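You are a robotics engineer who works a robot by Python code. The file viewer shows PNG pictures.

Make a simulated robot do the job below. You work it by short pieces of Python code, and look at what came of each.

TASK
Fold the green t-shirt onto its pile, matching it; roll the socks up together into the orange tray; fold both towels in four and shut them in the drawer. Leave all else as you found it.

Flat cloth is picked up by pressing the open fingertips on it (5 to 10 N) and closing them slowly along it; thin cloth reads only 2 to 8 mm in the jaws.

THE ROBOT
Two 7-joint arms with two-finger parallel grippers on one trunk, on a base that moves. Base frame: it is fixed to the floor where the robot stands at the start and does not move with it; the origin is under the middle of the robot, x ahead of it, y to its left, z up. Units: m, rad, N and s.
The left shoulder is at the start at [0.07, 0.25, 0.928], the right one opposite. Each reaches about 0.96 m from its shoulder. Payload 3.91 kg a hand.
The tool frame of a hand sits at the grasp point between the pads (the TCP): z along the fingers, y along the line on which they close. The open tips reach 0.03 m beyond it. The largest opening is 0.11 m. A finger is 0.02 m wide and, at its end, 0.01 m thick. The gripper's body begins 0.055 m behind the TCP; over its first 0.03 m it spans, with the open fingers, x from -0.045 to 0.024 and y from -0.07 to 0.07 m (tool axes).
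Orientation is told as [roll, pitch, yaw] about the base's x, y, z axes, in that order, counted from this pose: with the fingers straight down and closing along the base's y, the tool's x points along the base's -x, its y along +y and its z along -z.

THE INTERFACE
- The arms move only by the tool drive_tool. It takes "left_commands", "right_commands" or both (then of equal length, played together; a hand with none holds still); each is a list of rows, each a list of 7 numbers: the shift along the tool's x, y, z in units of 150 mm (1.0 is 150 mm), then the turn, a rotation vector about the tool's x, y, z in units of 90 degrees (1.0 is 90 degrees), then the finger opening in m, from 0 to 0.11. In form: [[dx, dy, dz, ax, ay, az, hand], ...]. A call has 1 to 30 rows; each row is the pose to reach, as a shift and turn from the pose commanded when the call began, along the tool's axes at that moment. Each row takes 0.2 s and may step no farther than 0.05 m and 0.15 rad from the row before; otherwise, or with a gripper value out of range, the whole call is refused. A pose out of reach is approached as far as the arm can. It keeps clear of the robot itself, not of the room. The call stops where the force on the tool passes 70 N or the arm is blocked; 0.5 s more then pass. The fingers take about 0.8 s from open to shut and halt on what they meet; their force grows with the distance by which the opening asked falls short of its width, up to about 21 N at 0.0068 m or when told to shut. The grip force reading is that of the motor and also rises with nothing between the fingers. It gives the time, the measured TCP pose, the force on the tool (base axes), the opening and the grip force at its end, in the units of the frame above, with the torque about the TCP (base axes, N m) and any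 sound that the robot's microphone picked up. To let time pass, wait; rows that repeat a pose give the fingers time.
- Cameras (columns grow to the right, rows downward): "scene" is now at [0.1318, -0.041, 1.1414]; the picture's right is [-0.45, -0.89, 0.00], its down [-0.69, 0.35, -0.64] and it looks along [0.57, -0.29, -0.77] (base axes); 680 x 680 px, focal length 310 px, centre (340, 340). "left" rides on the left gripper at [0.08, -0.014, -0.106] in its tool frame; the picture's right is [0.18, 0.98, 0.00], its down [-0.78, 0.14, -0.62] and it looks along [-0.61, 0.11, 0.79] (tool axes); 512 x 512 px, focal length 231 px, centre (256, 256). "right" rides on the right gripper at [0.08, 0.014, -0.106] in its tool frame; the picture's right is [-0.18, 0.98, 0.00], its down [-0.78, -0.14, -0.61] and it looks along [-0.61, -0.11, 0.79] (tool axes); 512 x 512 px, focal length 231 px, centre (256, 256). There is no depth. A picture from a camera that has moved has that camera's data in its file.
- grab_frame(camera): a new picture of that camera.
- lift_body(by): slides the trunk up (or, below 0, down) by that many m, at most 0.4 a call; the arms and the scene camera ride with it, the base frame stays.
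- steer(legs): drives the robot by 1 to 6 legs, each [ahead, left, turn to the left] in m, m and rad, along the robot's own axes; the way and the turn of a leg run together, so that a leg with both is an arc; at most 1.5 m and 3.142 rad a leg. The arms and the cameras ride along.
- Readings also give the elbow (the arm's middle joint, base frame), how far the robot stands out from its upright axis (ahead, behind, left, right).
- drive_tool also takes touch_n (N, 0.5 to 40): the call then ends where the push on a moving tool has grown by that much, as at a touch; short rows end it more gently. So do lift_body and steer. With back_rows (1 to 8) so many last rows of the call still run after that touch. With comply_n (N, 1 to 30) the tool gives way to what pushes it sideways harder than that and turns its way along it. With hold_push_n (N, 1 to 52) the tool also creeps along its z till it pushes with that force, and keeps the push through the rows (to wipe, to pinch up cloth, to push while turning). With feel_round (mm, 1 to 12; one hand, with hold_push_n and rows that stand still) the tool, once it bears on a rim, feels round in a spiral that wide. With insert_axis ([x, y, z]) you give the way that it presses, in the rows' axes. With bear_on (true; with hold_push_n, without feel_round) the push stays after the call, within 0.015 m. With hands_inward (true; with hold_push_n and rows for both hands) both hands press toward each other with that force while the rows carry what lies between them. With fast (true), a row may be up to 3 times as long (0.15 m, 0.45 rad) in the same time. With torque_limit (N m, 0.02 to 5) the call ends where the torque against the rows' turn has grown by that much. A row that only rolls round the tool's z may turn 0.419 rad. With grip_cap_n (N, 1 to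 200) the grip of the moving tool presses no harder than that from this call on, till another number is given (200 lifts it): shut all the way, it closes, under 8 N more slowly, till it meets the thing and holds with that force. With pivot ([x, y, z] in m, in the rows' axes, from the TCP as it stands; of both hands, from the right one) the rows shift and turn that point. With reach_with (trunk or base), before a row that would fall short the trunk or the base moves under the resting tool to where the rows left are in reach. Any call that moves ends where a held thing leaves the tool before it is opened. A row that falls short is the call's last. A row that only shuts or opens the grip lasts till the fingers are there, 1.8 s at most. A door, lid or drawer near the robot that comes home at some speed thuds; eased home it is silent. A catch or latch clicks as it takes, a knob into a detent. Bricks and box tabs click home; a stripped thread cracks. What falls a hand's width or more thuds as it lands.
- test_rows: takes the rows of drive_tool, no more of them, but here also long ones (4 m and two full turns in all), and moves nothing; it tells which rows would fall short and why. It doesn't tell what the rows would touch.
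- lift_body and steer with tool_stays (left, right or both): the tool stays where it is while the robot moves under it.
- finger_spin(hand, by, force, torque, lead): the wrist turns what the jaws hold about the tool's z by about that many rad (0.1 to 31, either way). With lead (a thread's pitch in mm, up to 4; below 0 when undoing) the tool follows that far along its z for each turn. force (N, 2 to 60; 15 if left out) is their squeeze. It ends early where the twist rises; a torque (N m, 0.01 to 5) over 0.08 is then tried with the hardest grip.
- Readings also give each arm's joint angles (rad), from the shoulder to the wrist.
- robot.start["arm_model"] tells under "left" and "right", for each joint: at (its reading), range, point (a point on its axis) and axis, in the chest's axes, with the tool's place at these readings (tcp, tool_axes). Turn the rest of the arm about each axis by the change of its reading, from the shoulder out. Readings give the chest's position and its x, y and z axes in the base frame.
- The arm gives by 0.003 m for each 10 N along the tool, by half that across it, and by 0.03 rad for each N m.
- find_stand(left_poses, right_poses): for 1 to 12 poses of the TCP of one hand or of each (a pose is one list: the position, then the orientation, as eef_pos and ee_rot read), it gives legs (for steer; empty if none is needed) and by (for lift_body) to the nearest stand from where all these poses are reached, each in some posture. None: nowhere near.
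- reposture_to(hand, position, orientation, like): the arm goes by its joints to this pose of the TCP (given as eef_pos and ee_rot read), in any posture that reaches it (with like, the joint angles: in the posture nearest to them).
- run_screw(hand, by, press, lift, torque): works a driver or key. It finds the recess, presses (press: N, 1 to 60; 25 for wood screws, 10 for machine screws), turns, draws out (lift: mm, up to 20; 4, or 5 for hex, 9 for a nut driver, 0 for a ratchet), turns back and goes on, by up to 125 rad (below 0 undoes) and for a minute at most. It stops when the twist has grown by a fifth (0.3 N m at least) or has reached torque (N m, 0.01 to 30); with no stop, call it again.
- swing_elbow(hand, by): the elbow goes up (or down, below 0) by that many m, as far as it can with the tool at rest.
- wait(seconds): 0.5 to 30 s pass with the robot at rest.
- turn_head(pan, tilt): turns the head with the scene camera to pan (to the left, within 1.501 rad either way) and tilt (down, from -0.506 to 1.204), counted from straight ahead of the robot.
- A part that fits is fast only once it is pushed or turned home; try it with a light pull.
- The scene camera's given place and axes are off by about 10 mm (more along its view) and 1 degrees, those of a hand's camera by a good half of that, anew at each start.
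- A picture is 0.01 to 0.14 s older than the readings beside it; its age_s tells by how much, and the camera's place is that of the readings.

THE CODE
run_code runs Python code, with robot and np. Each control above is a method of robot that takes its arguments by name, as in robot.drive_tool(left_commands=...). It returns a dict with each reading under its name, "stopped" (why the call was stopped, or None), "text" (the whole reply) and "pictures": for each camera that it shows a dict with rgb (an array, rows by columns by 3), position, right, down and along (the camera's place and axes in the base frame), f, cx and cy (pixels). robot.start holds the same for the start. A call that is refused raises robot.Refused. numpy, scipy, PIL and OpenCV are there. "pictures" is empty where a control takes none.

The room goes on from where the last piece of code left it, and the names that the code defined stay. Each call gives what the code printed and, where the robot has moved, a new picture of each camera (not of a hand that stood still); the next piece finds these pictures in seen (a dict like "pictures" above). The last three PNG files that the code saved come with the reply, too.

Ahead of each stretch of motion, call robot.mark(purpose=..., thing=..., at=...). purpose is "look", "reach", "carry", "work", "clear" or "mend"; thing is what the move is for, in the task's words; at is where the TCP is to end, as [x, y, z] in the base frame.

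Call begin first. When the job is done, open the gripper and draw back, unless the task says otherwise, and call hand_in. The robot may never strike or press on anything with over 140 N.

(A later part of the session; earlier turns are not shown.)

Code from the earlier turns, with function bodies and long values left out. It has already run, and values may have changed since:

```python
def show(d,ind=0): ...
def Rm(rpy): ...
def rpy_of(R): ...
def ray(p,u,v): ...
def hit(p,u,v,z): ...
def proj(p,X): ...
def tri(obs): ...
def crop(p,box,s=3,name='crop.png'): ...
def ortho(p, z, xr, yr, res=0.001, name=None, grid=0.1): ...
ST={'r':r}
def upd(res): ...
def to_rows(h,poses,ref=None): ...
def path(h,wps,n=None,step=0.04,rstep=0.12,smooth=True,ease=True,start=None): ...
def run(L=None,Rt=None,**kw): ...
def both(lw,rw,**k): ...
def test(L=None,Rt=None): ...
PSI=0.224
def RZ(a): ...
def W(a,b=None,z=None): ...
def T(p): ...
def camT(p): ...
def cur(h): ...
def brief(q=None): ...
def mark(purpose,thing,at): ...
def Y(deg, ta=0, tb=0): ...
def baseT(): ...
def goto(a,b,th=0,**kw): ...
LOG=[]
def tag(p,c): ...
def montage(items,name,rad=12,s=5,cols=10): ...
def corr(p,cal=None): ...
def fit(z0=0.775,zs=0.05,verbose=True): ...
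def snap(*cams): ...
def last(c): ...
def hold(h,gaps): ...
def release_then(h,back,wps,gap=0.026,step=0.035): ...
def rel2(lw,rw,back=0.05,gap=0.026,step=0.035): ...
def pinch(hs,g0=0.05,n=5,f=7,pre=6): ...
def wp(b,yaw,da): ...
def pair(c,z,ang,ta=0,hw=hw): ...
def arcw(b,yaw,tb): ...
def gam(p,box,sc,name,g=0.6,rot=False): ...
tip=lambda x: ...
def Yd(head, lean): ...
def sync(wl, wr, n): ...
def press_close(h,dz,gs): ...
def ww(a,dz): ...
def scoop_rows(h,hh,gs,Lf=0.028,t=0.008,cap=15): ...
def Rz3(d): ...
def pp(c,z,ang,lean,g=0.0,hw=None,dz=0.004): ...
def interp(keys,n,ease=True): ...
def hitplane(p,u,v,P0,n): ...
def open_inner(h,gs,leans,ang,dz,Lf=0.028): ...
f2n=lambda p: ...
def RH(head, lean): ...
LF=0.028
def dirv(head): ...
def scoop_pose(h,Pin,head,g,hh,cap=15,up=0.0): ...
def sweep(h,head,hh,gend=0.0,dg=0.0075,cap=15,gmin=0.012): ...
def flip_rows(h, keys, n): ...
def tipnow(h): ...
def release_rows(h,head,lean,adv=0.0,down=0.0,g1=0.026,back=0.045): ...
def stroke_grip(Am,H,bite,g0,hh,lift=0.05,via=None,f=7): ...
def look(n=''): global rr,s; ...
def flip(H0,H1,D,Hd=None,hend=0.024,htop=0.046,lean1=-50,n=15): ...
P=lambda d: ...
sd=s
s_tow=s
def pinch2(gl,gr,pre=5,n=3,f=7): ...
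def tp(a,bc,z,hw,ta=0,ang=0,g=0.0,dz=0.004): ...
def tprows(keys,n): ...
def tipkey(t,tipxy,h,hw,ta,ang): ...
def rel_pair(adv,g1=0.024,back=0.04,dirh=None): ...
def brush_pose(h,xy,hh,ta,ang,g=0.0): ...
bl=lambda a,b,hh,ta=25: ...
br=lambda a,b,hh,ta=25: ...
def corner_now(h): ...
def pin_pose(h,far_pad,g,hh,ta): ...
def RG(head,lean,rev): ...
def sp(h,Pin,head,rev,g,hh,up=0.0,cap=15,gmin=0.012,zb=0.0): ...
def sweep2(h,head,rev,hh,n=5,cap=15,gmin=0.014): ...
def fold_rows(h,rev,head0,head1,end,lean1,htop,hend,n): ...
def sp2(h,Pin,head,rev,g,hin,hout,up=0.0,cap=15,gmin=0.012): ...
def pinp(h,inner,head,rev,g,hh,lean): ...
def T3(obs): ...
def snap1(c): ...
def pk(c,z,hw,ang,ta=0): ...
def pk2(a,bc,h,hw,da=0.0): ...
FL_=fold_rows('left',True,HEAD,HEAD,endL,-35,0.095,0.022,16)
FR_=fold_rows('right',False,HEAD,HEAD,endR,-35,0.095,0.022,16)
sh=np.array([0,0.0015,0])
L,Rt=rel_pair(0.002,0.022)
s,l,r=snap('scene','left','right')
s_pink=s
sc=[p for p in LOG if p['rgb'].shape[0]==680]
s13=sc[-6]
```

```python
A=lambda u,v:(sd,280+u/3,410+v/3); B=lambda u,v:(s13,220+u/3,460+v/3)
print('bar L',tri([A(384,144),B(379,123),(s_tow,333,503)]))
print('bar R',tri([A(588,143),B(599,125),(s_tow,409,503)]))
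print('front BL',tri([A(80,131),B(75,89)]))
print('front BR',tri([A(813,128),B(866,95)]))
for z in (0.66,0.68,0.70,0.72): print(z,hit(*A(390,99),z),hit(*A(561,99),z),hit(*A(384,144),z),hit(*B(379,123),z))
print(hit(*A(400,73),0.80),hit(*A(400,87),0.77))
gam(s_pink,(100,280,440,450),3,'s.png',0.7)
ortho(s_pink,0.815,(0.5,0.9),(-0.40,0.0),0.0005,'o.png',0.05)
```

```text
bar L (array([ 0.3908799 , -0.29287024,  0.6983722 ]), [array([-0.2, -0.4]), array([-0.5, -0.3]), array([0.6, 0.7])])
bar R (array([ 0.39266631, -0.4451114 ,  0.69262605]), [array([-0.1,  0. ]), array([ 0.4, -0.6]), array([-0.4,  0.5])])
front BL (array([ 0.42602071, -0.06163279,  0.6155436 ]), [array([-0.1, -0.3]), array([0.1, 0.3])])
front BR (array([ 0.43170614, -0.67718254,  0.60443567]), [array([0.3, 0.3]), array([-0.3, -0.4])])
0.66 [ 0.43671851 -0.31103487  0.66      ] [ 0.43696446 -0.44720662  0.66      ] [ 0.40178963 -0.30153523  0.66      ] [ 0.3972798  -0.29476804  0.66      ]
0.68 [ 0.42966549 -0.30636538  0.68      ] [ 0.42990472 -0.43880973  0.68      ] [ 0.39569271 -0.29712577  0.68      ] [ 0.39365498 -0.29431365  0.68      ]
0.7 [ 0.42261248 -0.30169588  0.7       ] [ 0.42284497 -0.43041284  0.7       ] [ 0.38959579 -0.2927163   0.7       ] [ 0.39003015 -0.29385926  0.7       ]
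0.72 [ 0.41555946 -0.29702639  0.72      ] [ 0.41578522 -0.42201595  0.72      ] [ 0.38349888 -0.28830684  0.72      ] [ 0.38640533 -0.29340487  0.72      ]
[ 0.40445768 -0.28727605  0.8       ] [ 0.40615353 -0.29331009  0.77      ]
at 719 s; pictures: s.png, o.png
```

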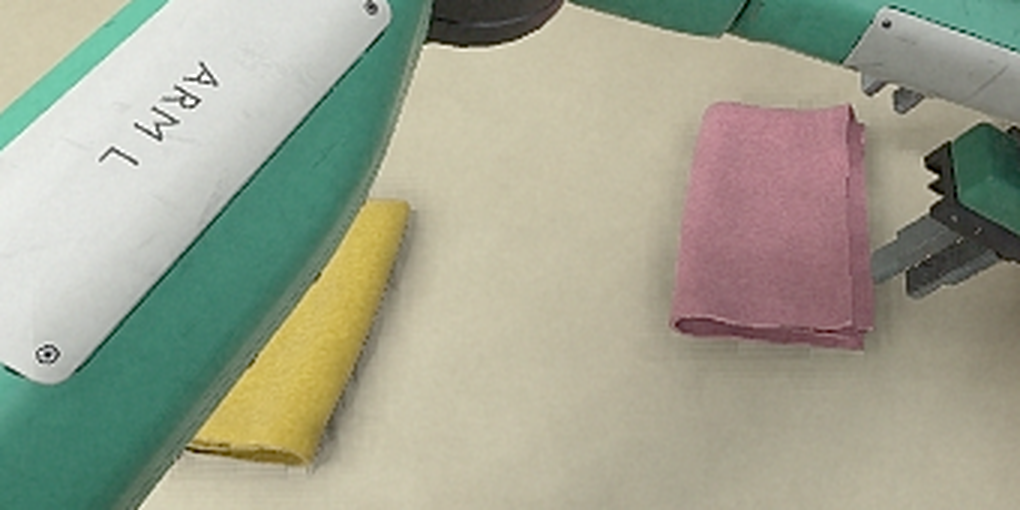

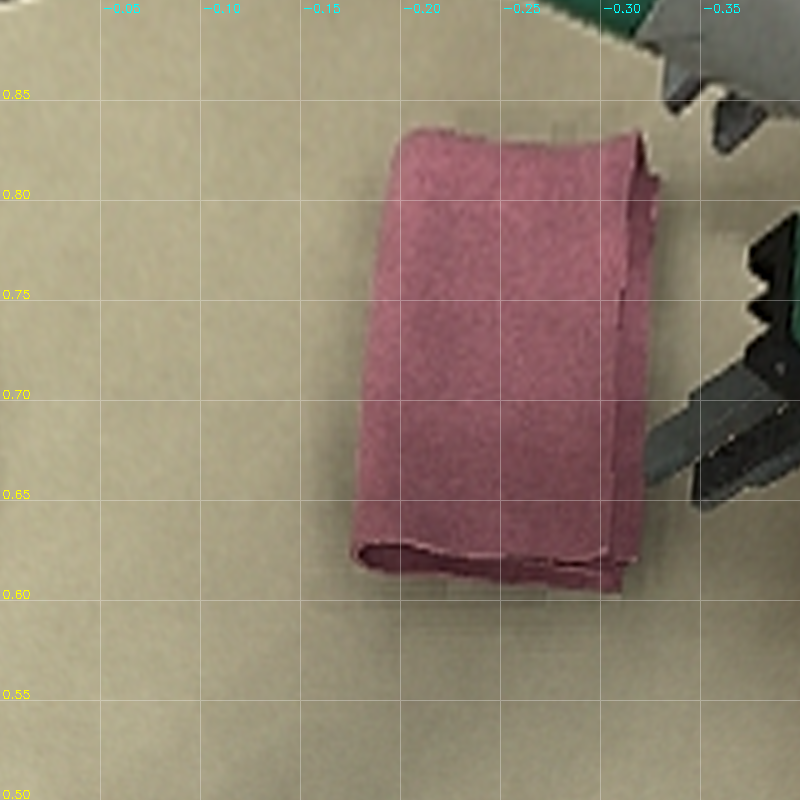

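```python
rc=[p for p in LOG if p['rgb'].shape[0]==512 and abs(p['position'][2]-1.358)<0.01 and p['position'][1]<-0.3]
print(len(rc),[np.round(p['position'],3) for p in rc[-3:]])
p=rc[-1]; bx=p['r']['robot x, y, heading']; B0=T([bx[0],bx[1],0]); th=bx[2]-PSI; print(B0,th)
gam(p,(380,0,512,200),5,'a.png',0.5)
rel=lambda X: (np.array(X)-B0)@RZ(th)
for z in (0.1,0.15,0.2,0.25,0.3,0.35,0.4):
    print(z,[np.round(np.linalg.norm(rel(hit(p,u,v,z))[:2]),3) for u,v in ((412,135),(440,118),(452,98),(462,14))], [np.round(rel(hit(p,u,v,z)),3)[:2] for u,v in ((412,35),(410,93))])
```

```text
2 [array([ 0.673, -0.413,  1.355]), array([ 0.673, -0.413,  1.355])]
[ 0.22137763 -0.23658562  0.        ] -0.226
0.1 [np.float64(0.364), np.float64(0.41), np.float64(0.4), np.float64(0.338)] [array([-0.145, -0.089]), array([-0.178,  0.108])]
0.15 [np.float64(0.335), np.float64(0.377), np.float64(0.366), np.float64(0.308)] [array([-0.12 , -0.088]), array([-0.151,  0.101])]
0.2 [np.float64(0.308), np.float64(0.343), np.float64(0.331), np.float64(0.278)] [array([-0.095, -0.087]), array([-0.125,  0.094])]
0.25 [np.float64(0.281), np.float64(0.31), np.float64(0.297), np.float64(0.248)] [array([-0.07 , -0.086]), array([-0.099,  0.086])]
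0.3 [np.float64(0.255), np.float64(0.278), np.float64(0.263), np.float64(0.219)] [array([-0.045, -0.086]), array([-0.073,  0.079])]
0.35 [np.float64(0.231), np.float64(0.246), np.float64(0.229), np.float64(0.191)] [array([-0.02 , -0.085]), array([-0.047,  0.072])]
0.4 [np.float64(0.209), np.float64(0.215), np.float64(0.195), np.float64(0.165)] [array([ 0.004, -0.084]), array([-0.021,  0.065])]
at 719 s; pictures: a.png
```

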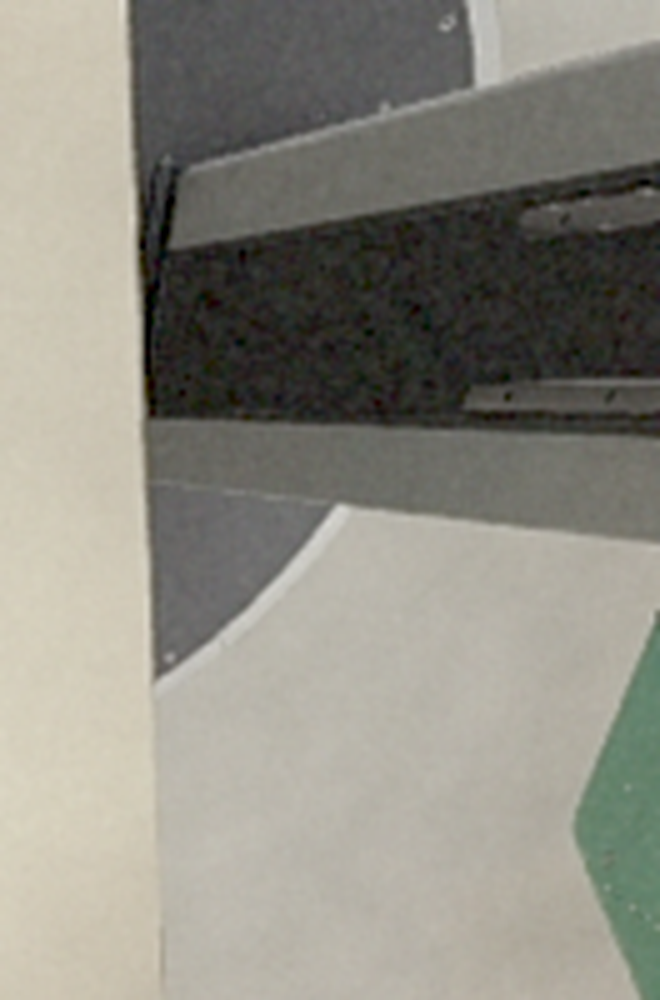

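```python
p2=tag(seen['right'],'right') if False else None
p=rc[-1]
ortho(p,0.0,(-1.2,0.6),(-1.2,1.2),0.003,'o.png',0.2)
def relrows(rows,B):
    x=baseT(); Q=RZ(x[2]-B[2]); out=[]
    for pp,R,g in rows:
        d=Q@(np.array(pp)-np.array([B[0],B[1],0])); out.append((d+[x[0],x[1],0],Q@R,g))
    return out
RH=Y(90,65,0); H=np.array([0.388,-0.369,0.697])
print(RH.round(2))
for B in ((-0.08,-0.2,0),(-0.14,-0.2,0),(-0.2,-0.2,0)):
    rows=[(np.array([B[0]+0.55,-0.40,0.98]),Y(90,20),0.05),(H-0.12*RH[:,2]+[0,0,0.05],RH,0.05),(H,RH,0.05)]+[(H-[d,0,0],RH,0.05) for d in (0.1,0.2,0.25,0.3,0.35)]
    print(B); test(None,relrows(rows,B))
```

```text
[[-0.   -0.42  0.91]
 [-1.    0.    0.  ]
 [-0.   -0.91 -0.42]]
(-0.08, -0.2, 0)
right hand would fall short: row 1, 2, 3, 4, 5, 6, 7, 8 (row 1: the arm would meet the other arm; short by 0.062 m and 0.698 rad; another posture of the arm reaches the last pose; with reach_with the robot looks for a place from which the rows are in reach)
(-0.14, -0.2, 0)
right hand would fall short: row 1, 2, 3, 4, 5, 6, 7, 8 (row 1: the arm would meet the other arm; short by 0.062 m and 0.698 rad; another posture of the arm reaches the last pose; with reach_with the robot looks for a place from which the rows are in reach)
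(-0.2, -0.2, 0)
right hand would fall short: row 1, 2, 3, 4, 5, 6, 7, 8 (row 1: the arm would meet the other arm; short by 0.062 m and 0.698 rad; another posture of the arm reaches the last pose; with reach_with the robot looks for a place from which the rows are in reach)
at 719 s; pictures: scene, o.png
```

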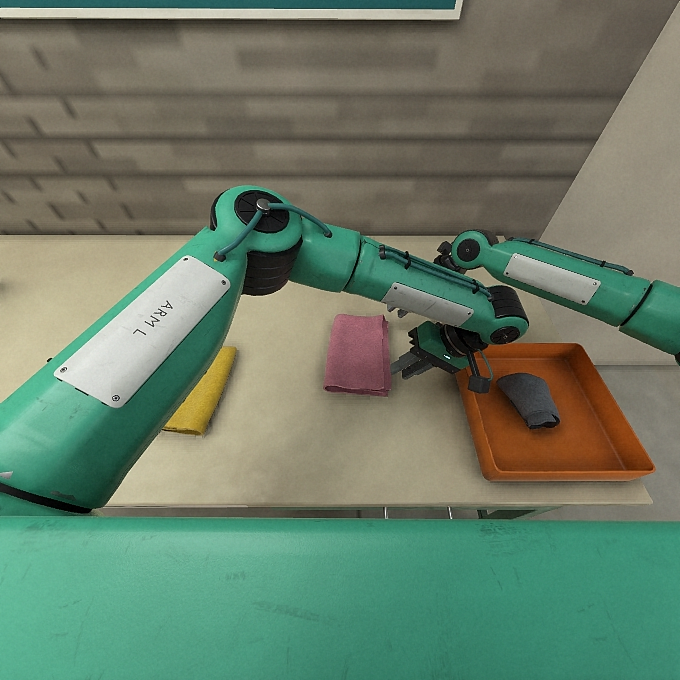

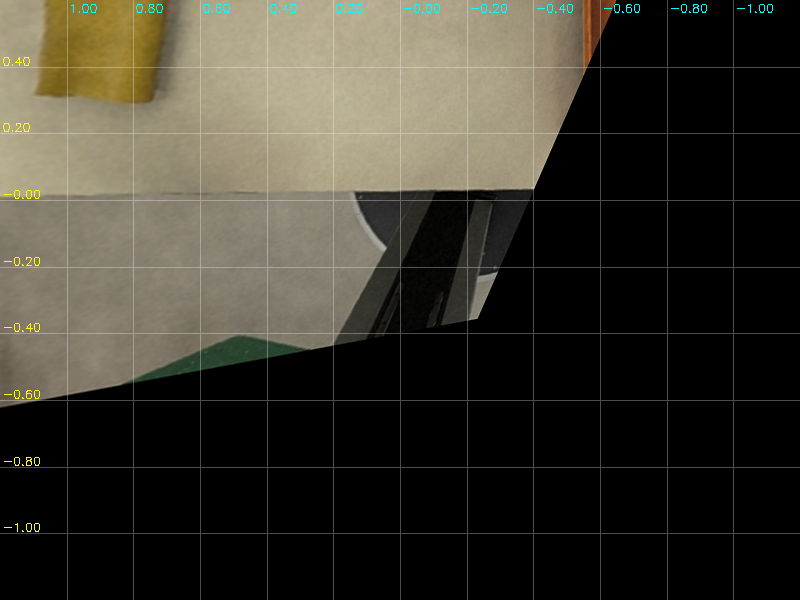

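```python
x=baseT()
Lp=(np.array([x[0]+0.47,x[1]+0.14,0.98]),Y(45),0.06)
for B in ((-0.06,-0.2,0),(-0.12,-0.2,0),(-0.18,-0.2,0)):
    rows=[(np.array([B[0]+0.6,-0.36,0.96]),Y(150,0),0.05),(np.array([B[0]+0.45,-0.40,0.95]),Y(90,40),0.05),(H-0.12*RH[:,2]+[0,0,0.05],RH,0.05),(H,RH,0.05)]+[(H-[d,0,0],RH,0.05) for d in (0.1,0.2,0.25,0.3,0.35)]
    print(B); test([Lp]*len(rows),relrows(rows,B))
c=[]
for i,p in enumerate(LOG):
    X=np.array([-0.55,-0.25,0.0]); d=X-np.array(p['position'])
    if d@np.array(p['along'])>0:
        u,v=proj(p,X)
        if p['rgb'].shape[0]==512 and 10<u<500 and 10<v<280 and p['position'][2]>1.05: c.append(i)
print(c)
for k,i in enumerate(c[-2:]): ortho(LOG[i],0.0,(-1.2,0.6),(-1.2,1.2),0.004,'o%d.png'%k,0.2)
```

```text
(-0.06, -0.2, 0)
right hand would fall short: row 2, 3, 4 (row 2: joint 4 at its end (1 is at the shoulder); short by 0.007 m and 0.052 rad; another posture of the arm reaches the last pose; with reach_with the robot looks for a place from which the rows are in reach)
(-0.12, -0.2, 0)
right hand would fall short: row 2, 3 (row 2: joint 4 at its end (1 is at the shoulder); short by 0.007 m and 0.052 rad; another posture of the arm reaches the last pose; with reach_with the robot looks for a place from which the rows are in reach)
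(-0.18, -0.2, 0)
right hand would fall short: row 2, 3 (row 2: joint 4 at its end (1 is at the shoulder); short by 0.007 m and 0.052 rad; another posture of the arm reaches the last pose; with reach_with the robot looks for a place from which the rows are in reach)
[19, 26, 222, 225]
at 719 s; pictures: scene, o0.png, o1.png
```

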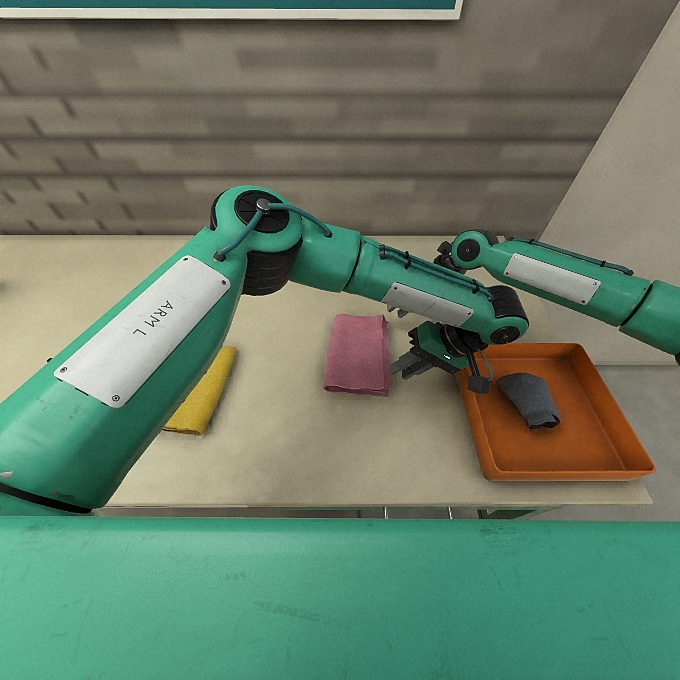

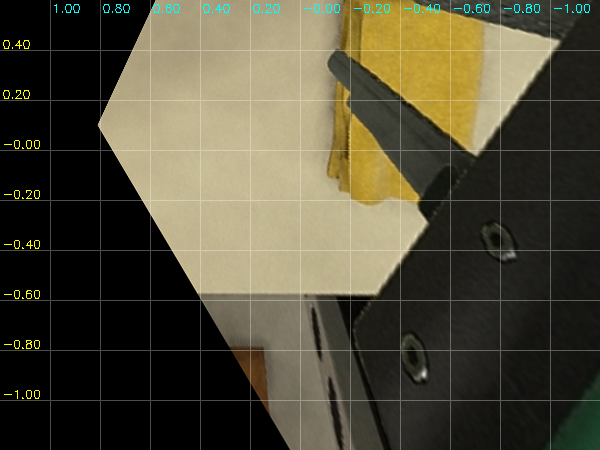

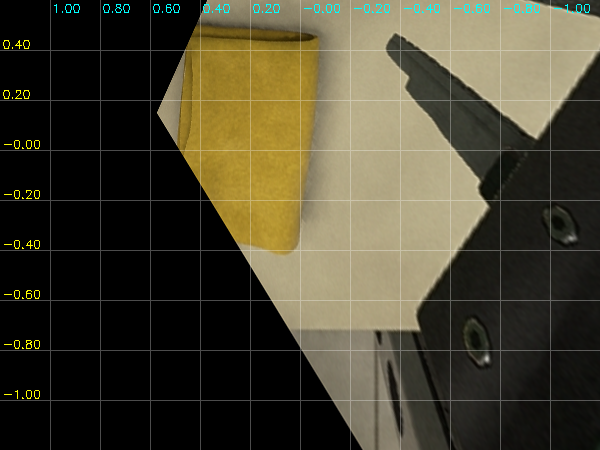

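```python
x=baseT()
pl,Rl,_=cur('left');pr,Rr,_=cur('right')
L,Rt=sync([(np.array([0.63,-0.27,0.94]),Y(10,0,15),0.05),(np.array([x[0]+0.47,x[1]+0.15,0.98]),Y(55),0.07)],[(np.array([0.79,-0.37,0.93]),Y(160,0,20),0.04),(np.array([x[0]+0.52,-0.38,0.93]),Y(105,10),0.05)],13)
q=test(L,Rt); assert 'every row' in q['text']
mark('reach','drawer',H)
q=run(L,Rt); brief()
q=goto(-0.13,-0.20,0); brief()
s=snap('scene'); s_back=s
Rt=path('right',[(np.array([0.315,-0.369,0.86]),Y(90,28),0.05),(np.array([0.30,-0.369,0.765]),Y(90,55),0.05),(H-0.075*RH[:,2],RH,0.05)],step=0.035,rstep=0.11)
q=test(None,Rt); print(len(Rt))
gam(s,(280,300,600,520),3,'a.png',0.6)
```

```text
every row is in reach
t 722.2 stopped None baseT [ 0.171 -0.21 ] 0.0 chestz 1.163
  left [ 0.6421 -0.0597  0.9805] [0.002 0.002 0.954] F [ 0.9  0.4 -0.1] gap 0.0698 gf 0.1 elb [0.54 0.29 1.23]
  right [ 0.6911 -0.3787  0.9309] [-0.169  0.045  1.825] F [-0.3  0.5  0.4] gap 0.0482 gf 0.0 elb [ 0.54 -0.73  1.16]
  >> left joints allow a turn about the tool's z of: [5.236, -0.698]
  >> right joints allow a turn about the tool's z of: [3.491, -2.443]
t 724.3 stopped None baseT [-0.125 -0.199] 0.006 chestz 1.1629
  left [ 0.347  -0.0489  0.9789] [0.005 0.004 0.958] F [ 0.8 -0.1 -0.3] gap 0.0698 gf 0.1 elb [0.24 0.3  1.23]
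  right [ 0.3967 -0.3673  0.9287] [-0.167  0.045  1.829] F [0.1 0.5 0.3] gap 0.0482 gf 0.0 elb [ 0.24 -0.72  1.16]
every row is in reach
11
at 724 s; pictures: scene, right, left, a.png
```

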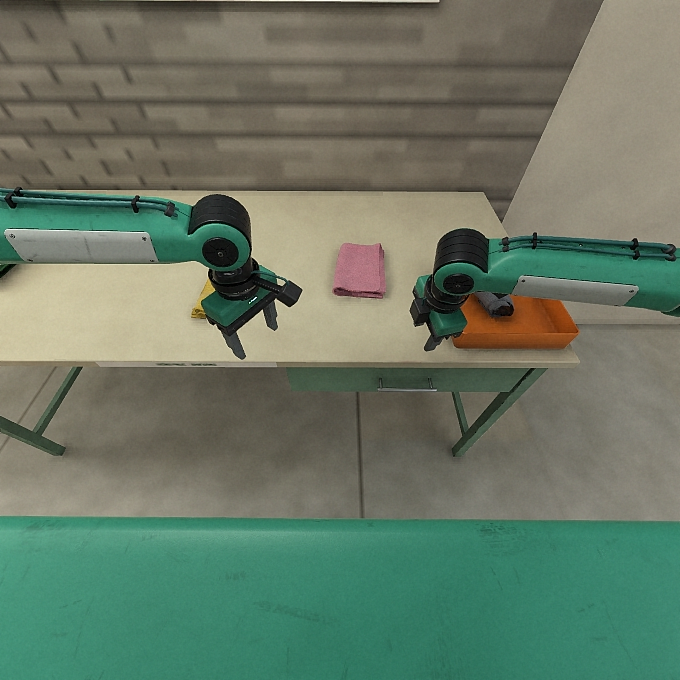

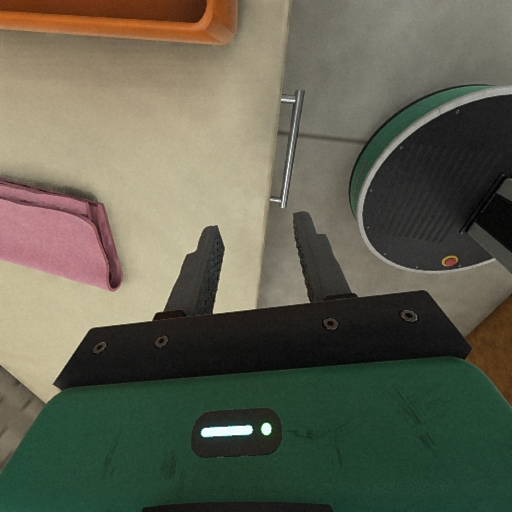

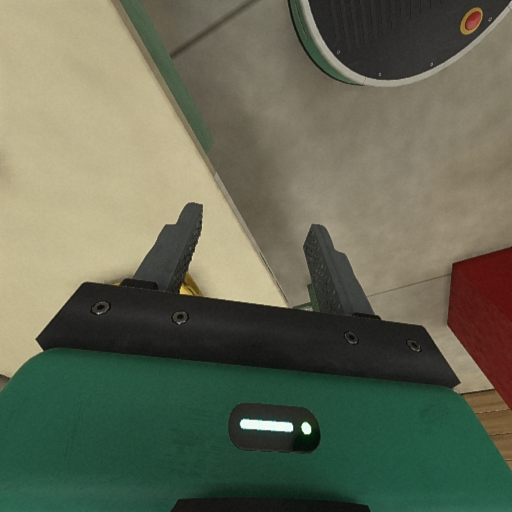

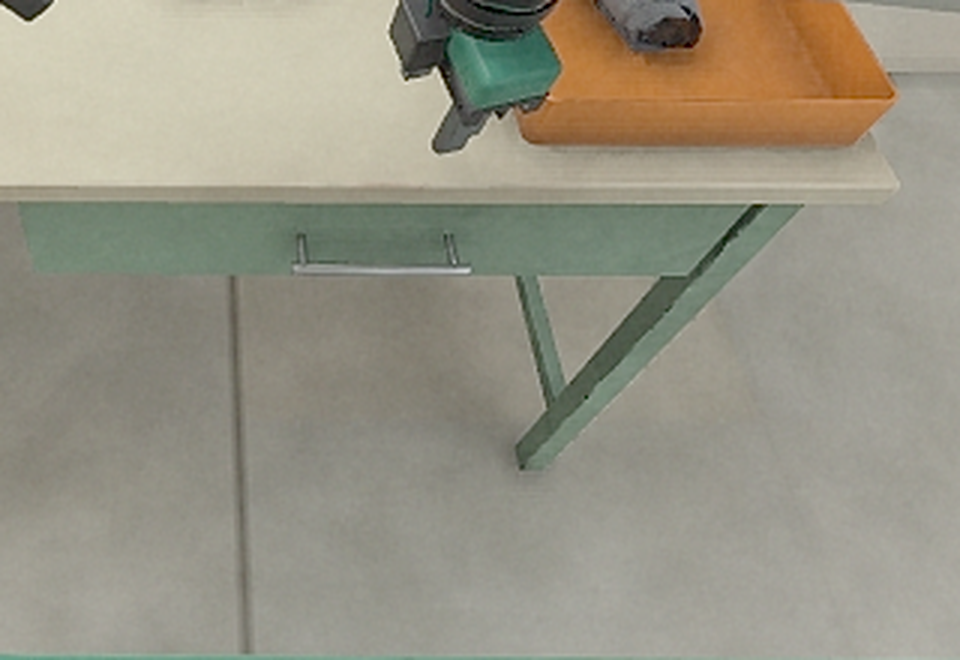

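```python
r1=snap('right')
gam(s_back,(80,345,300,385),5,'a.png',0.8)
q=run(None,Rt); brief()
r2=snap('right')
gam(r2,(100,40,420,330),3,'b.png',0.7)
print(tri([(r1,301,91),(s_back,280+471/3,300+269/3)]),tri([(r1,284,208),(s_back,280+292/3,300+269/3)]))
```

```text
t 727.5 stopped None baseT [-0.125 -0.199] 0.006 chestz 1.1639
  left [ 0.3448 -0.0485  0.9804] [0.002 0.002 0.958] F [0.9 0.1 0.4] gap 0.0698 gf 0.0 elb [0.24 0.3  1.23]
  right [ 0.3189 -0.3704  0.7299] [-1.136e+00 -1.000e-03  1.574e+00] F [-1.2  0.9  0.7] gap 0.0482 gf 0.0 elb [ 0.2  -0.7   0.98]
  >> right joints allow a turn about the tool's z of: [4.363, -3.84]
(array([ 0.39158809, -0.44386714,  0.69709877]), [array([ 1. , -1.3]), array([-0.6, -0.3])]) (array([ 0.38925825, -0.29346283,  0.69628116]), [array([-0.1,  0.1]), array([0.1, 0.1])])
at 728 s; pictures: scene, right, a.png, b.png
```

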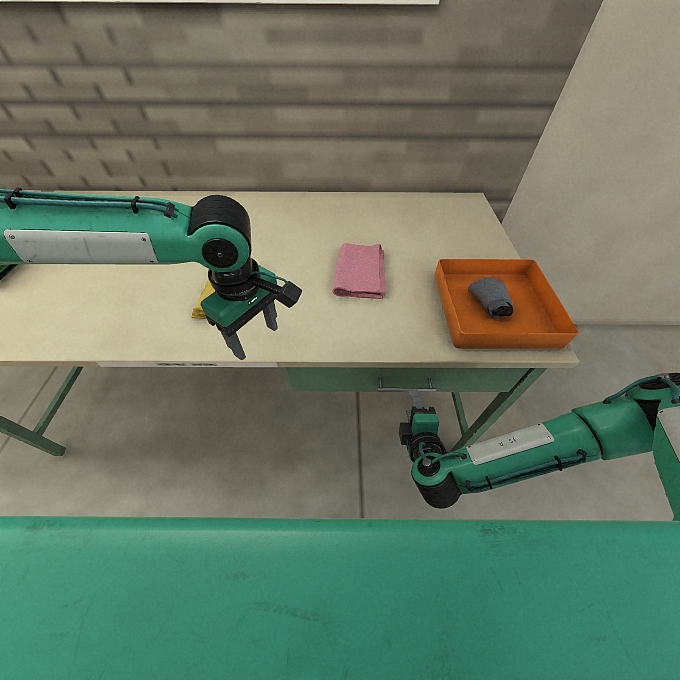

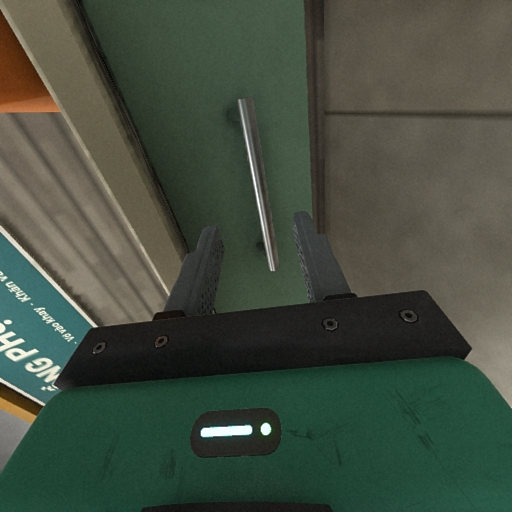

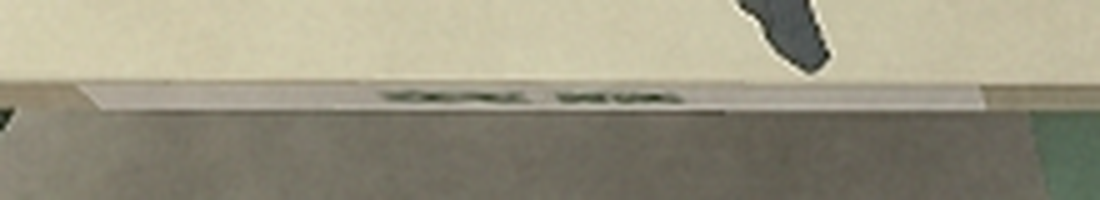

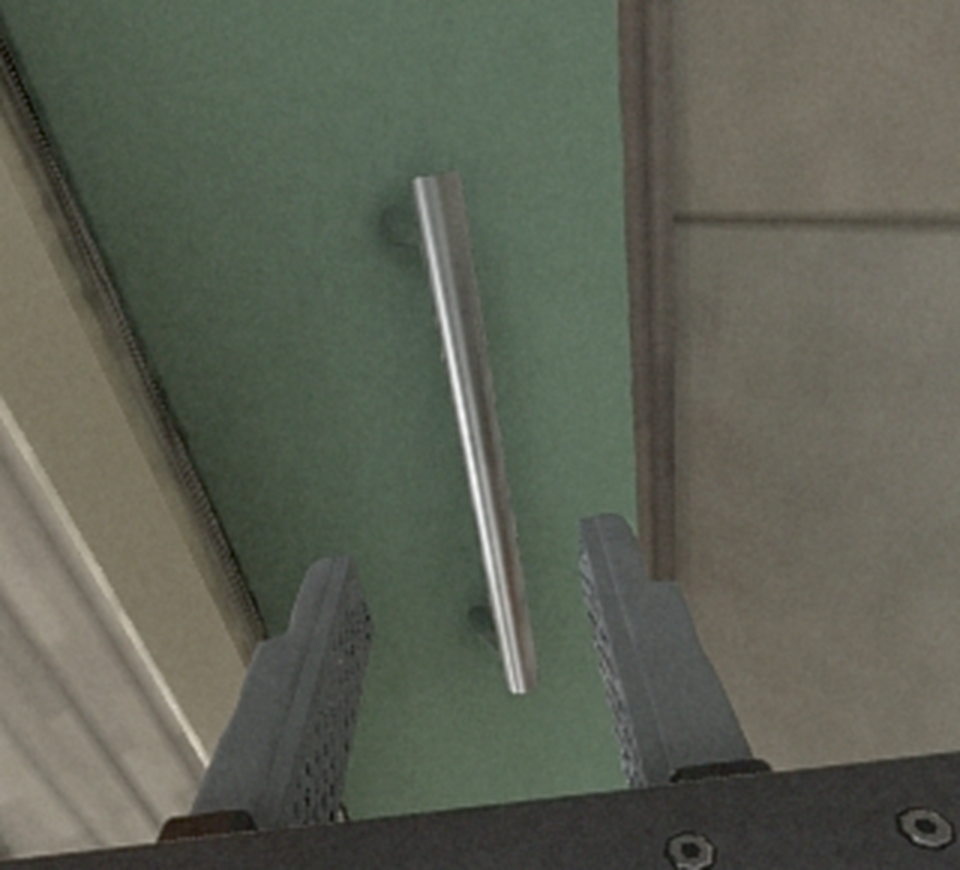

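```python
Xr,e1=tri([(r1,301,91),(r2,245.5,98.5)]);Xl,e2=tri([(r1,284,208),(r2,273.5,270.5)]);print(Xr,e1,Xl,e2)
print(tri([(r1,281,98),(r2,232,115)]),tri([(r1,270,200),(r2,260,246)]))
Hb=(Xr+Xl)/2
G=Hb-0.013*RH[:,2]; print(G)
assert abs(Hb[0]-0.39)<0.006 and abs(Hb[2]-0.697)<0.008
Rt=path('right',[(G,RH,0.034)],n=5)
q=run(None,Rt); brief()
q=run(None,hold('right',[0.012,0.0,0.0]),grip_cap_n=200); brief()
r=snap('right')
```

```text
[ 0.39257157 -0.44291757  0.69226345] [array([ 0.1, -0.5]), array([0.1, 0.8])] [ 0.38891552 -0.29311893  0.69558861] [array([0.1, 0.1]), array([-0. , -0.2])]
(array([ 0.41475624, -0.43388109,  0.6964198 ]), [array([ 0. , -0.1]), array([0. , 0.2])]) (array([ 0.4138725 , -0.30660754,  0.69667389]), [array([-0.7, -2.1]), array([0.2, 3. ])])
[ 0.37896154 -0.36801825  0.69942007]
t 729.1 stopped None baseT [-0.125 -0.199] 0.006 chestz 1.1632
  left [ 0.3447 -0.0485  0.9804] [0.002 0.002 0.958] F [ 1.  -0.   0.3] gap 0.0698 gf 0.1 elb [0.24 0.31 1.23]
  right [ 0.3789 -0.3683  0.6998] [-1.134e+00 -1.000e-03  1.572e+00] F [-1.1  0.2  0.4] gap 0.0331 gf 0.0 elb [ 0.21 -0.68  0.98]
  >> right joints allow a turn about the tool's z of: [4.363, -3.84]
t 730.3 stopped None baseT [-0.125 -0.199] 0.006 chestz 1.1631
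  left [ 0.3449 -0.0486  0.9804] [0.002 0.002 0.958] F [ 1.1 -0.   0.3] gap 0.0698 gf 0.1 elb [0.24 0.31 1.23]
  right [ 0.3776 -0.368   0.6979] [-1.131  0.003  1.567] F [-3.7  0.4  0.6] gap 0.0115 gf 21.5 elb [ 0.21 -0.68  0.98]
  >> right joints allow a turn about the tool's z of: [4.363, -3.84]
at 730 s; pictures: scene, right
```

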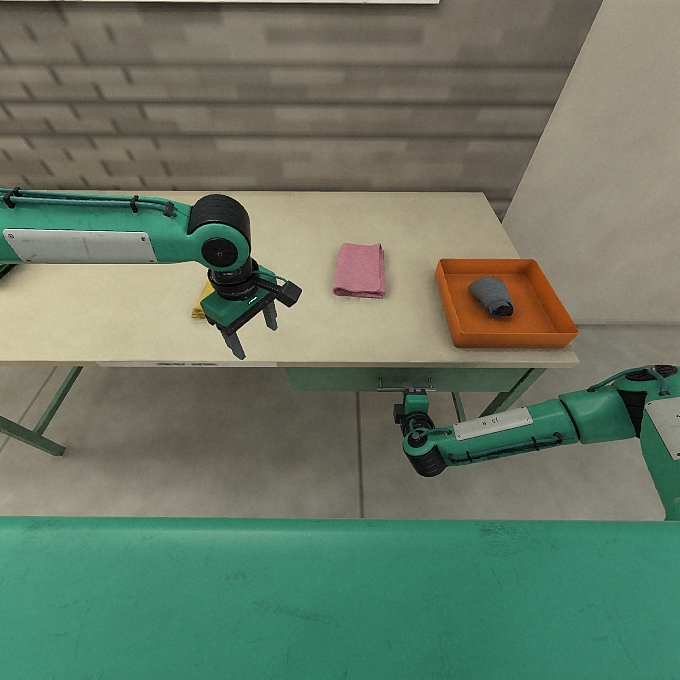

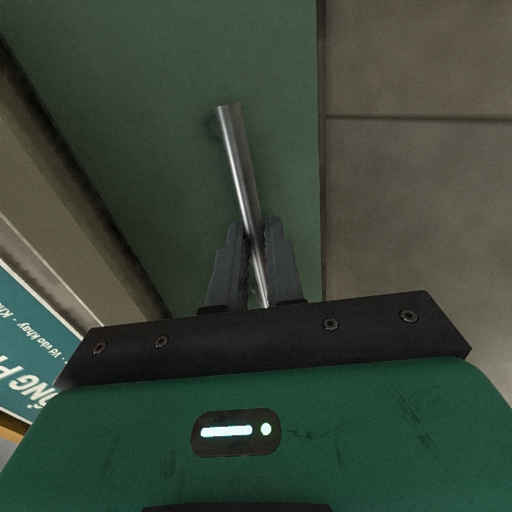

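```python
P_h0,R_h0,_=cur('right')
mark('work','drawer',P_h0-[0.3,0,0])
d=np.cumsum([0.005,0.012,0.018,0.022,0.024,0.024,0.024,0.024,0.022,0.02,0.015,0.01])
Rt=[(P_h0-[x,0,0],R_h0,0.0) for x in d]
q=run(None,Rt,comply_n=8); brief()
s,l,r=snap('scene','left','right')
gam(s,(240,330,620,520),3,'a.png',0.6)
```

```text
t 733.1 stopped None baseT [-0.125 -0.199] 0.006 chestz 1.1631
  left [ 0.3448 -0.0489  0.9801] [0.002 0.002 0.958] F [ 1.   0.1 -0.2] gap 0.0698 gf 0.1 elb [0.24 0.3  1.23]
  right [ 0.1593 -0.3702  0.6989] [-1.138  0.006  1.56 ] F [ 1.3 -5.9  1.3] gap 0.0115 gf 20.8 elb [ 0.13 -0.69  0.9 ]
  >> right joints allow a turn about the tool's z of: [2.793, -3.665]
at 733 s; pictures: scene, right, a.png
```

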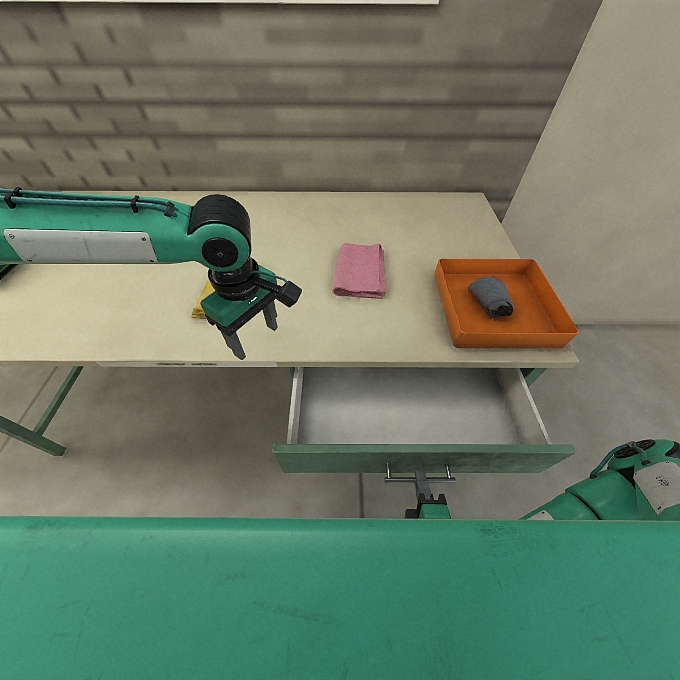

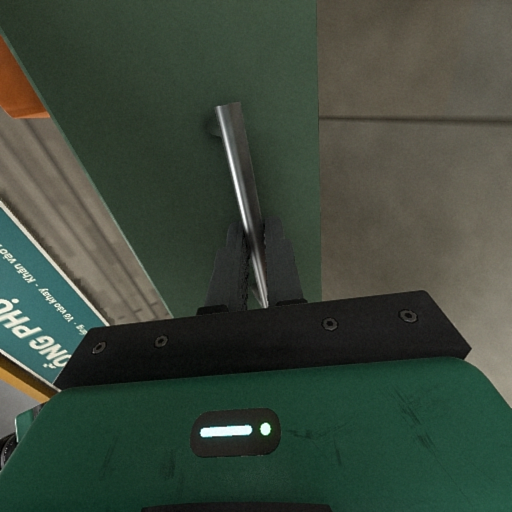

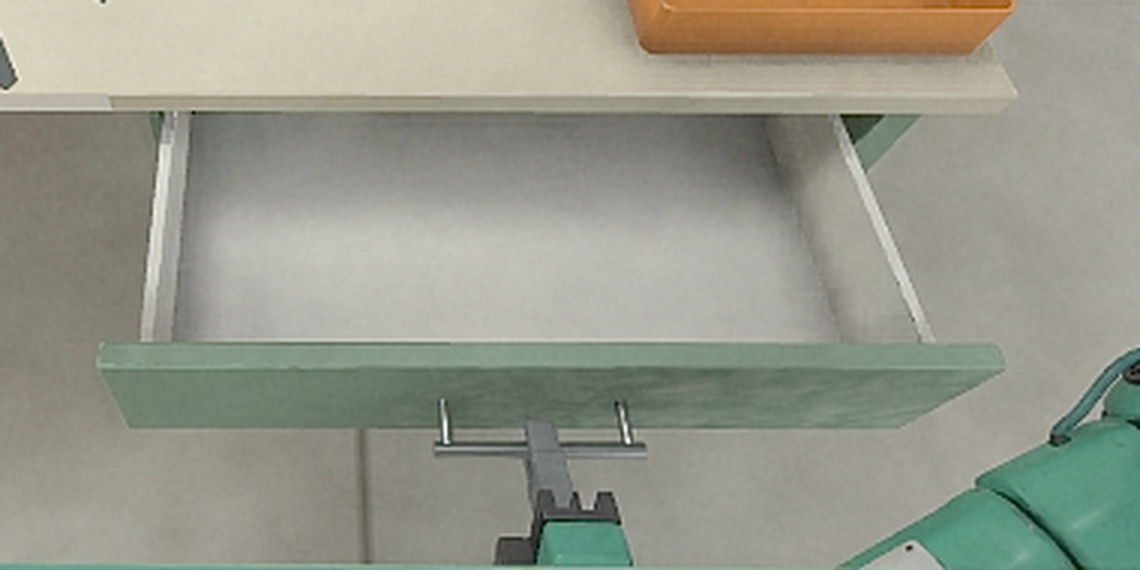

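```python
s_d1=s
C=lambda u,v:(s_d1,240+u/3,330+v/3)
af=0.425-0.2185
for nm,uv in (('TL',(98,366)),('TR',(1003,368)),('BL',(130,428)),('BR',(900,427)),('postL',(443,402))): print(nm,hitplane(*C(*uv),[af,0,0],[1,0,0]).round(3))
for z in (0.76,0.77): print('inner top',z,hit(*C(103,342),z).round(3),hit(*C(997,345),z).round(3))
for z in (0.72,0.73,0.74,0.75,0.76): print('wall top',z,[hit(*C(*uv),z).round(3)[:2] for uv in ((156,342),(174,113),(921,342),(831,115))])
for z in (0.61,0.62,0.63,0.64,0.65): print('floor',z,[hit(*C(*uv),z).round(3)[:2] for uv in ((174,342),(190,113),(843,342),(765,115))])
```

```text
TL [ 0.206 -0.065  0.767]
TR [ 0.206 -0.662  0.78 ]
BL [ 0.206 -0.065  0.616]
BR [ 0.206 -0.667  0.639]
postL [ 0.206 -0.305  0.693]
inner top 0.76 [ 0.225 -0.064  0.76 ] [ 0.229 -0.68   0.76 ]
inner top 0.77 [ 0.222 -0.066  0.77 ] [ 0.225 -0.673  0.77 ]
wall top 0.72 [array([ 0.239, -0.095]), array([ 0.438, -0.09 ]), array([ 0.245, -0.656]), array([ 0.442, -0.657])]
wall top 0.73 [array([ 0.236, -0.096]), array([ 0.431, -0.091]), array([ 0.241, -0.649]), array([ 0.435, -0.651])]
wall top 0.74 [array([ 0.232, -0.098]), array([ 0.425, -0.093]), array([ 0.237, -0.642]), array([ 0.429, -0.644])]
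wall top 0.75 [array([ 0.229, -0.099]), array([ 0.418, -0.094]), array([ 0.234, -0.635]), array([ 0.422, -0.637])]
wall top 0.76 [array([ 0.225, -0.101]), array([ 0.412, -0.096]), array([ 0.23 , -0.629]), array([ 0.416, -0.63 ])]
floor 0.61 [array([ 0.278, -0.093]), array([ 0.508, -0.088]), array([ 0.283, -0.663]), array([ 0.512, -0.666])]
floor 0.62 [array([ 0.274, -0.094]), array([ 0.502, -0.089]), array([ 0.28 , -0.657]), array([ 0.506, -0.66 ])]
floor 0.63 [array([ 0.271, -0.096]), array([ 0.495, -0.091]), array([ 0.276, -0.652]), array([ 0.499, -0.654])]
floor 0.64 [array([ 0.267, -0.097]), array([ 0.489, -0.092]), array([ 0.272, -0.646]), array([ 0.493, -0.648])]
floor 0.65 [array([ 0.264, -0.098]), array([ 0.483, -0.094]), array([ 0.269, -0.64 ]), array([ 0.486, -0.642])]
at 733 s; pictures: none, as the robot has not moved
```

```python
p,R,_=cur('right')
Rt=[(p+[-x,0.0008*x/0.08,0],R,0.0) for x in (0.01,0.025,0.04,0.055,0.07,0.08)]
q=run(None,Rt,comply_n=8,touch_n=14); brief()
s=snap('scene')
```

```text
t 736.7 stopped None baseT [-0.125 -0.199] 0.006 chestz 1.1631
  left [ 0.3449 -0.049   0.9801] [0.002 0.002 0.958] F [ 1.   0.2 -0.3] gap 0.0698 gf 0.1 elb [0.24 0.3  1.23]
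  right [ 0.0803 -0.371   0.6994] [-1.138  0.005  1.557] F [ 2.1 -7.8  1. ] gap 0.0115 gf 20.6 elb [ 0.09 -0.68  0.87]
  >> right joints allow a turn about the tool's z of: [2.793, -3.316]
at 737 s; pictures: scene, right
```

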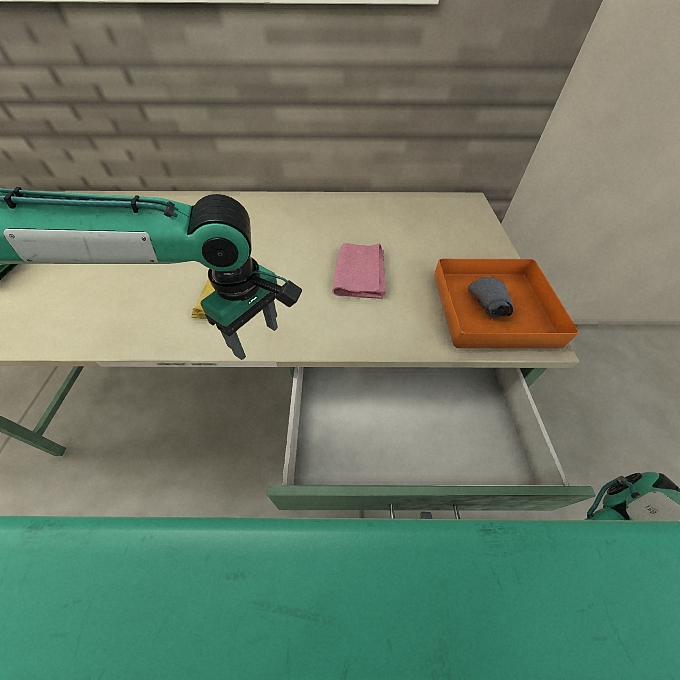

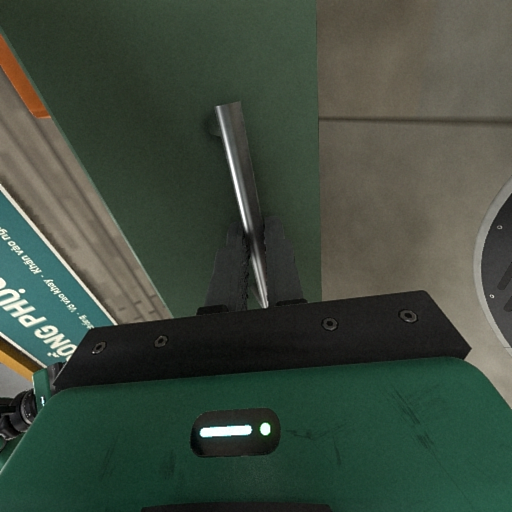

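```python
s_d2=s
bx=r1['r']['robot x, y, heading']; B0=T([bx[0],bx[1],0]); th=bx[2]-PSI
for z in (0.2,0.25,0.3): print(z,[np.round(((hit(r1,u,v,z)-B0)@RZ(th))[:2],3) for u,v in ((358,205),(385,255),(440,271),(465,228),(503,178))])
gam(r1,(340,60,512,300),4,'a.png',0.5)
PH=-4.0
PinN=np.array([0.615,-0.252])+0.045*dirv(PH)[:2]; PinF=np.array([0.823,-0.267])-0.04*dirv(PH)[:2]
for rev in (False,True): print(rev,np.degrees(rpy_of(RG(PH,0,rev))).round(0),np.degrees(rpy_of(RG(PH+180,0,rev))).round(0))
aL=sp('left',PinN,PH,True,0.075,0.0135,up=0.06,cap=25); aR=sp('right',PinF,PH+180,False,0.075,0.0135,up=0.06,cap=25)
Bp=(0.09,-0.10,0.0)
p,R,_=cur('right')
tgtL=relrows([aL],Bp)[0]; tgtR=relrows([aR],Bp)[0]; print(tgtL[0],tgtR[0])
wr=[(p,R,0.034),(p-0.045*R[:,2],R,0.034),(np.array([0.045,-0.375,0.80]),Y(90,80),0.04),(np.array([0.10,-0.38,0.87]),Y(90,85),0.05),(np.array([0.32,-0.38,0.89]),Y(90,70),0.06),(np.array([0.5,-0.37,0.91]),Y(90,25),0.075),tgtR]
Rt=path('right',wr,step=0.042,rstep=0.13);print(len(Rt))
q=test(None,Rt)
```

```text
0.2 [array([0.255, 0.081]), array([0.082, 0.274]), array([-0.149,  0.308]), array([-0.127,  0.11 ]), array([-0.131, -0.069])]
0.25 [array([0.27 , 0.061]), array([0.108, 0.242]), array([-0.109,  0.275]), array([-0.088,  0.088]), array([-0.092, -0.08 ])]
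0.3 [array([0.285, 0.041]), array([0.133, 0.211]), array([-0.069,  0.241]), array([-0.05 ,  0.066]), array([-0.054, -0.092])]
False [  0.   0. -94.] [ 0.  0. 86.]
True [ 0.  0. 86.] [  0.   0. -94.]
[ 0.40450812 -0.3481105   0.89202775] [ 0.61070794 -0.3617417   0.89602775]
23
right hand would fall short: row 7, 8, 9, 10, 11, 12, 13, 14, 15, 16, 17, 18, 19, 20, 21 (row 7: joint 4 at its end (1 is at the shoulder); short by 0.006 m and 0.017 rad; another posture of the arm reaches the last pose; with reach_with the robot looks for a place from which the rows are in reach)
at 737 s; pictures: scene, a.png
```

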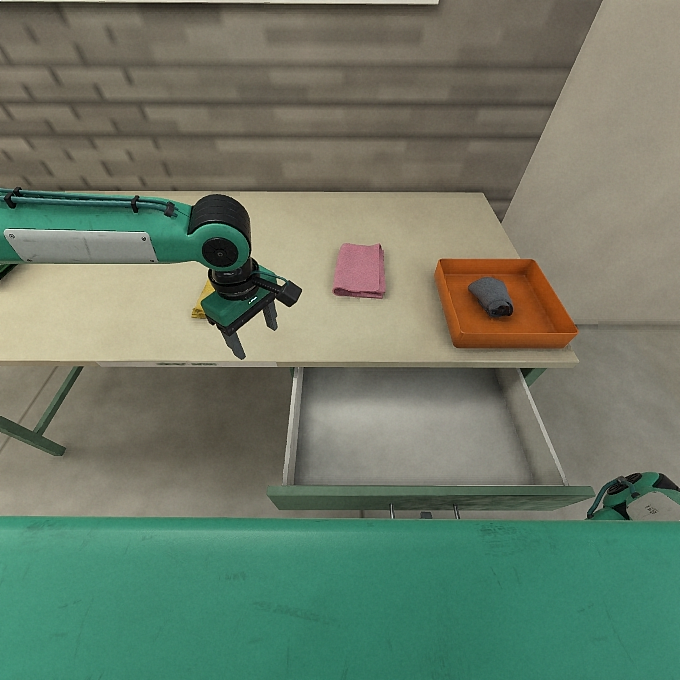

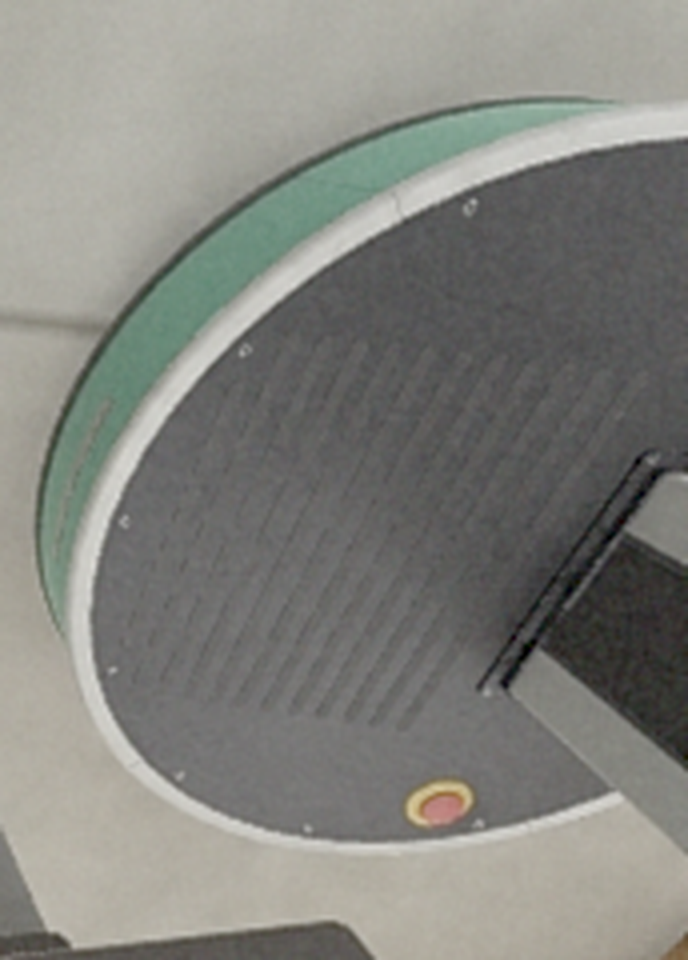

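```python
for bb,zz in ((-0.28,0.865),(-0.24,0.865),(-0.58,0.865),(-0.62,0.865)):
    wr=[(p,R,0.034),(p-0.045*R[:,2],R,0.034),(np.array([0.045,(bb-0.37)/2,0.80]),Y(90,80),0.04),(np.array([0.10,bb,zz]),Y(90,88),0.05),(np.array([0.30,bb,zz+0.005]),Y(90,80),0.06),(np.array([0.42,(bb-0.36)/2,0.885]),Y(90,50),0.06),(np.array([0.52,-0.36,0.90]),Y(90,15),0.075),tgtR]
    Rt=path('right',wr,step=0.042,rstep=0.13);print(bb,len(Rt))
    q=test(None,Rt)
```

```text
-0.28 24
every row is in reach
-0.24 25
every row is in reach
-0.58 26
every row is in reach
-0.62 27
every row is in reach
at 737 s; pictures: scene
```

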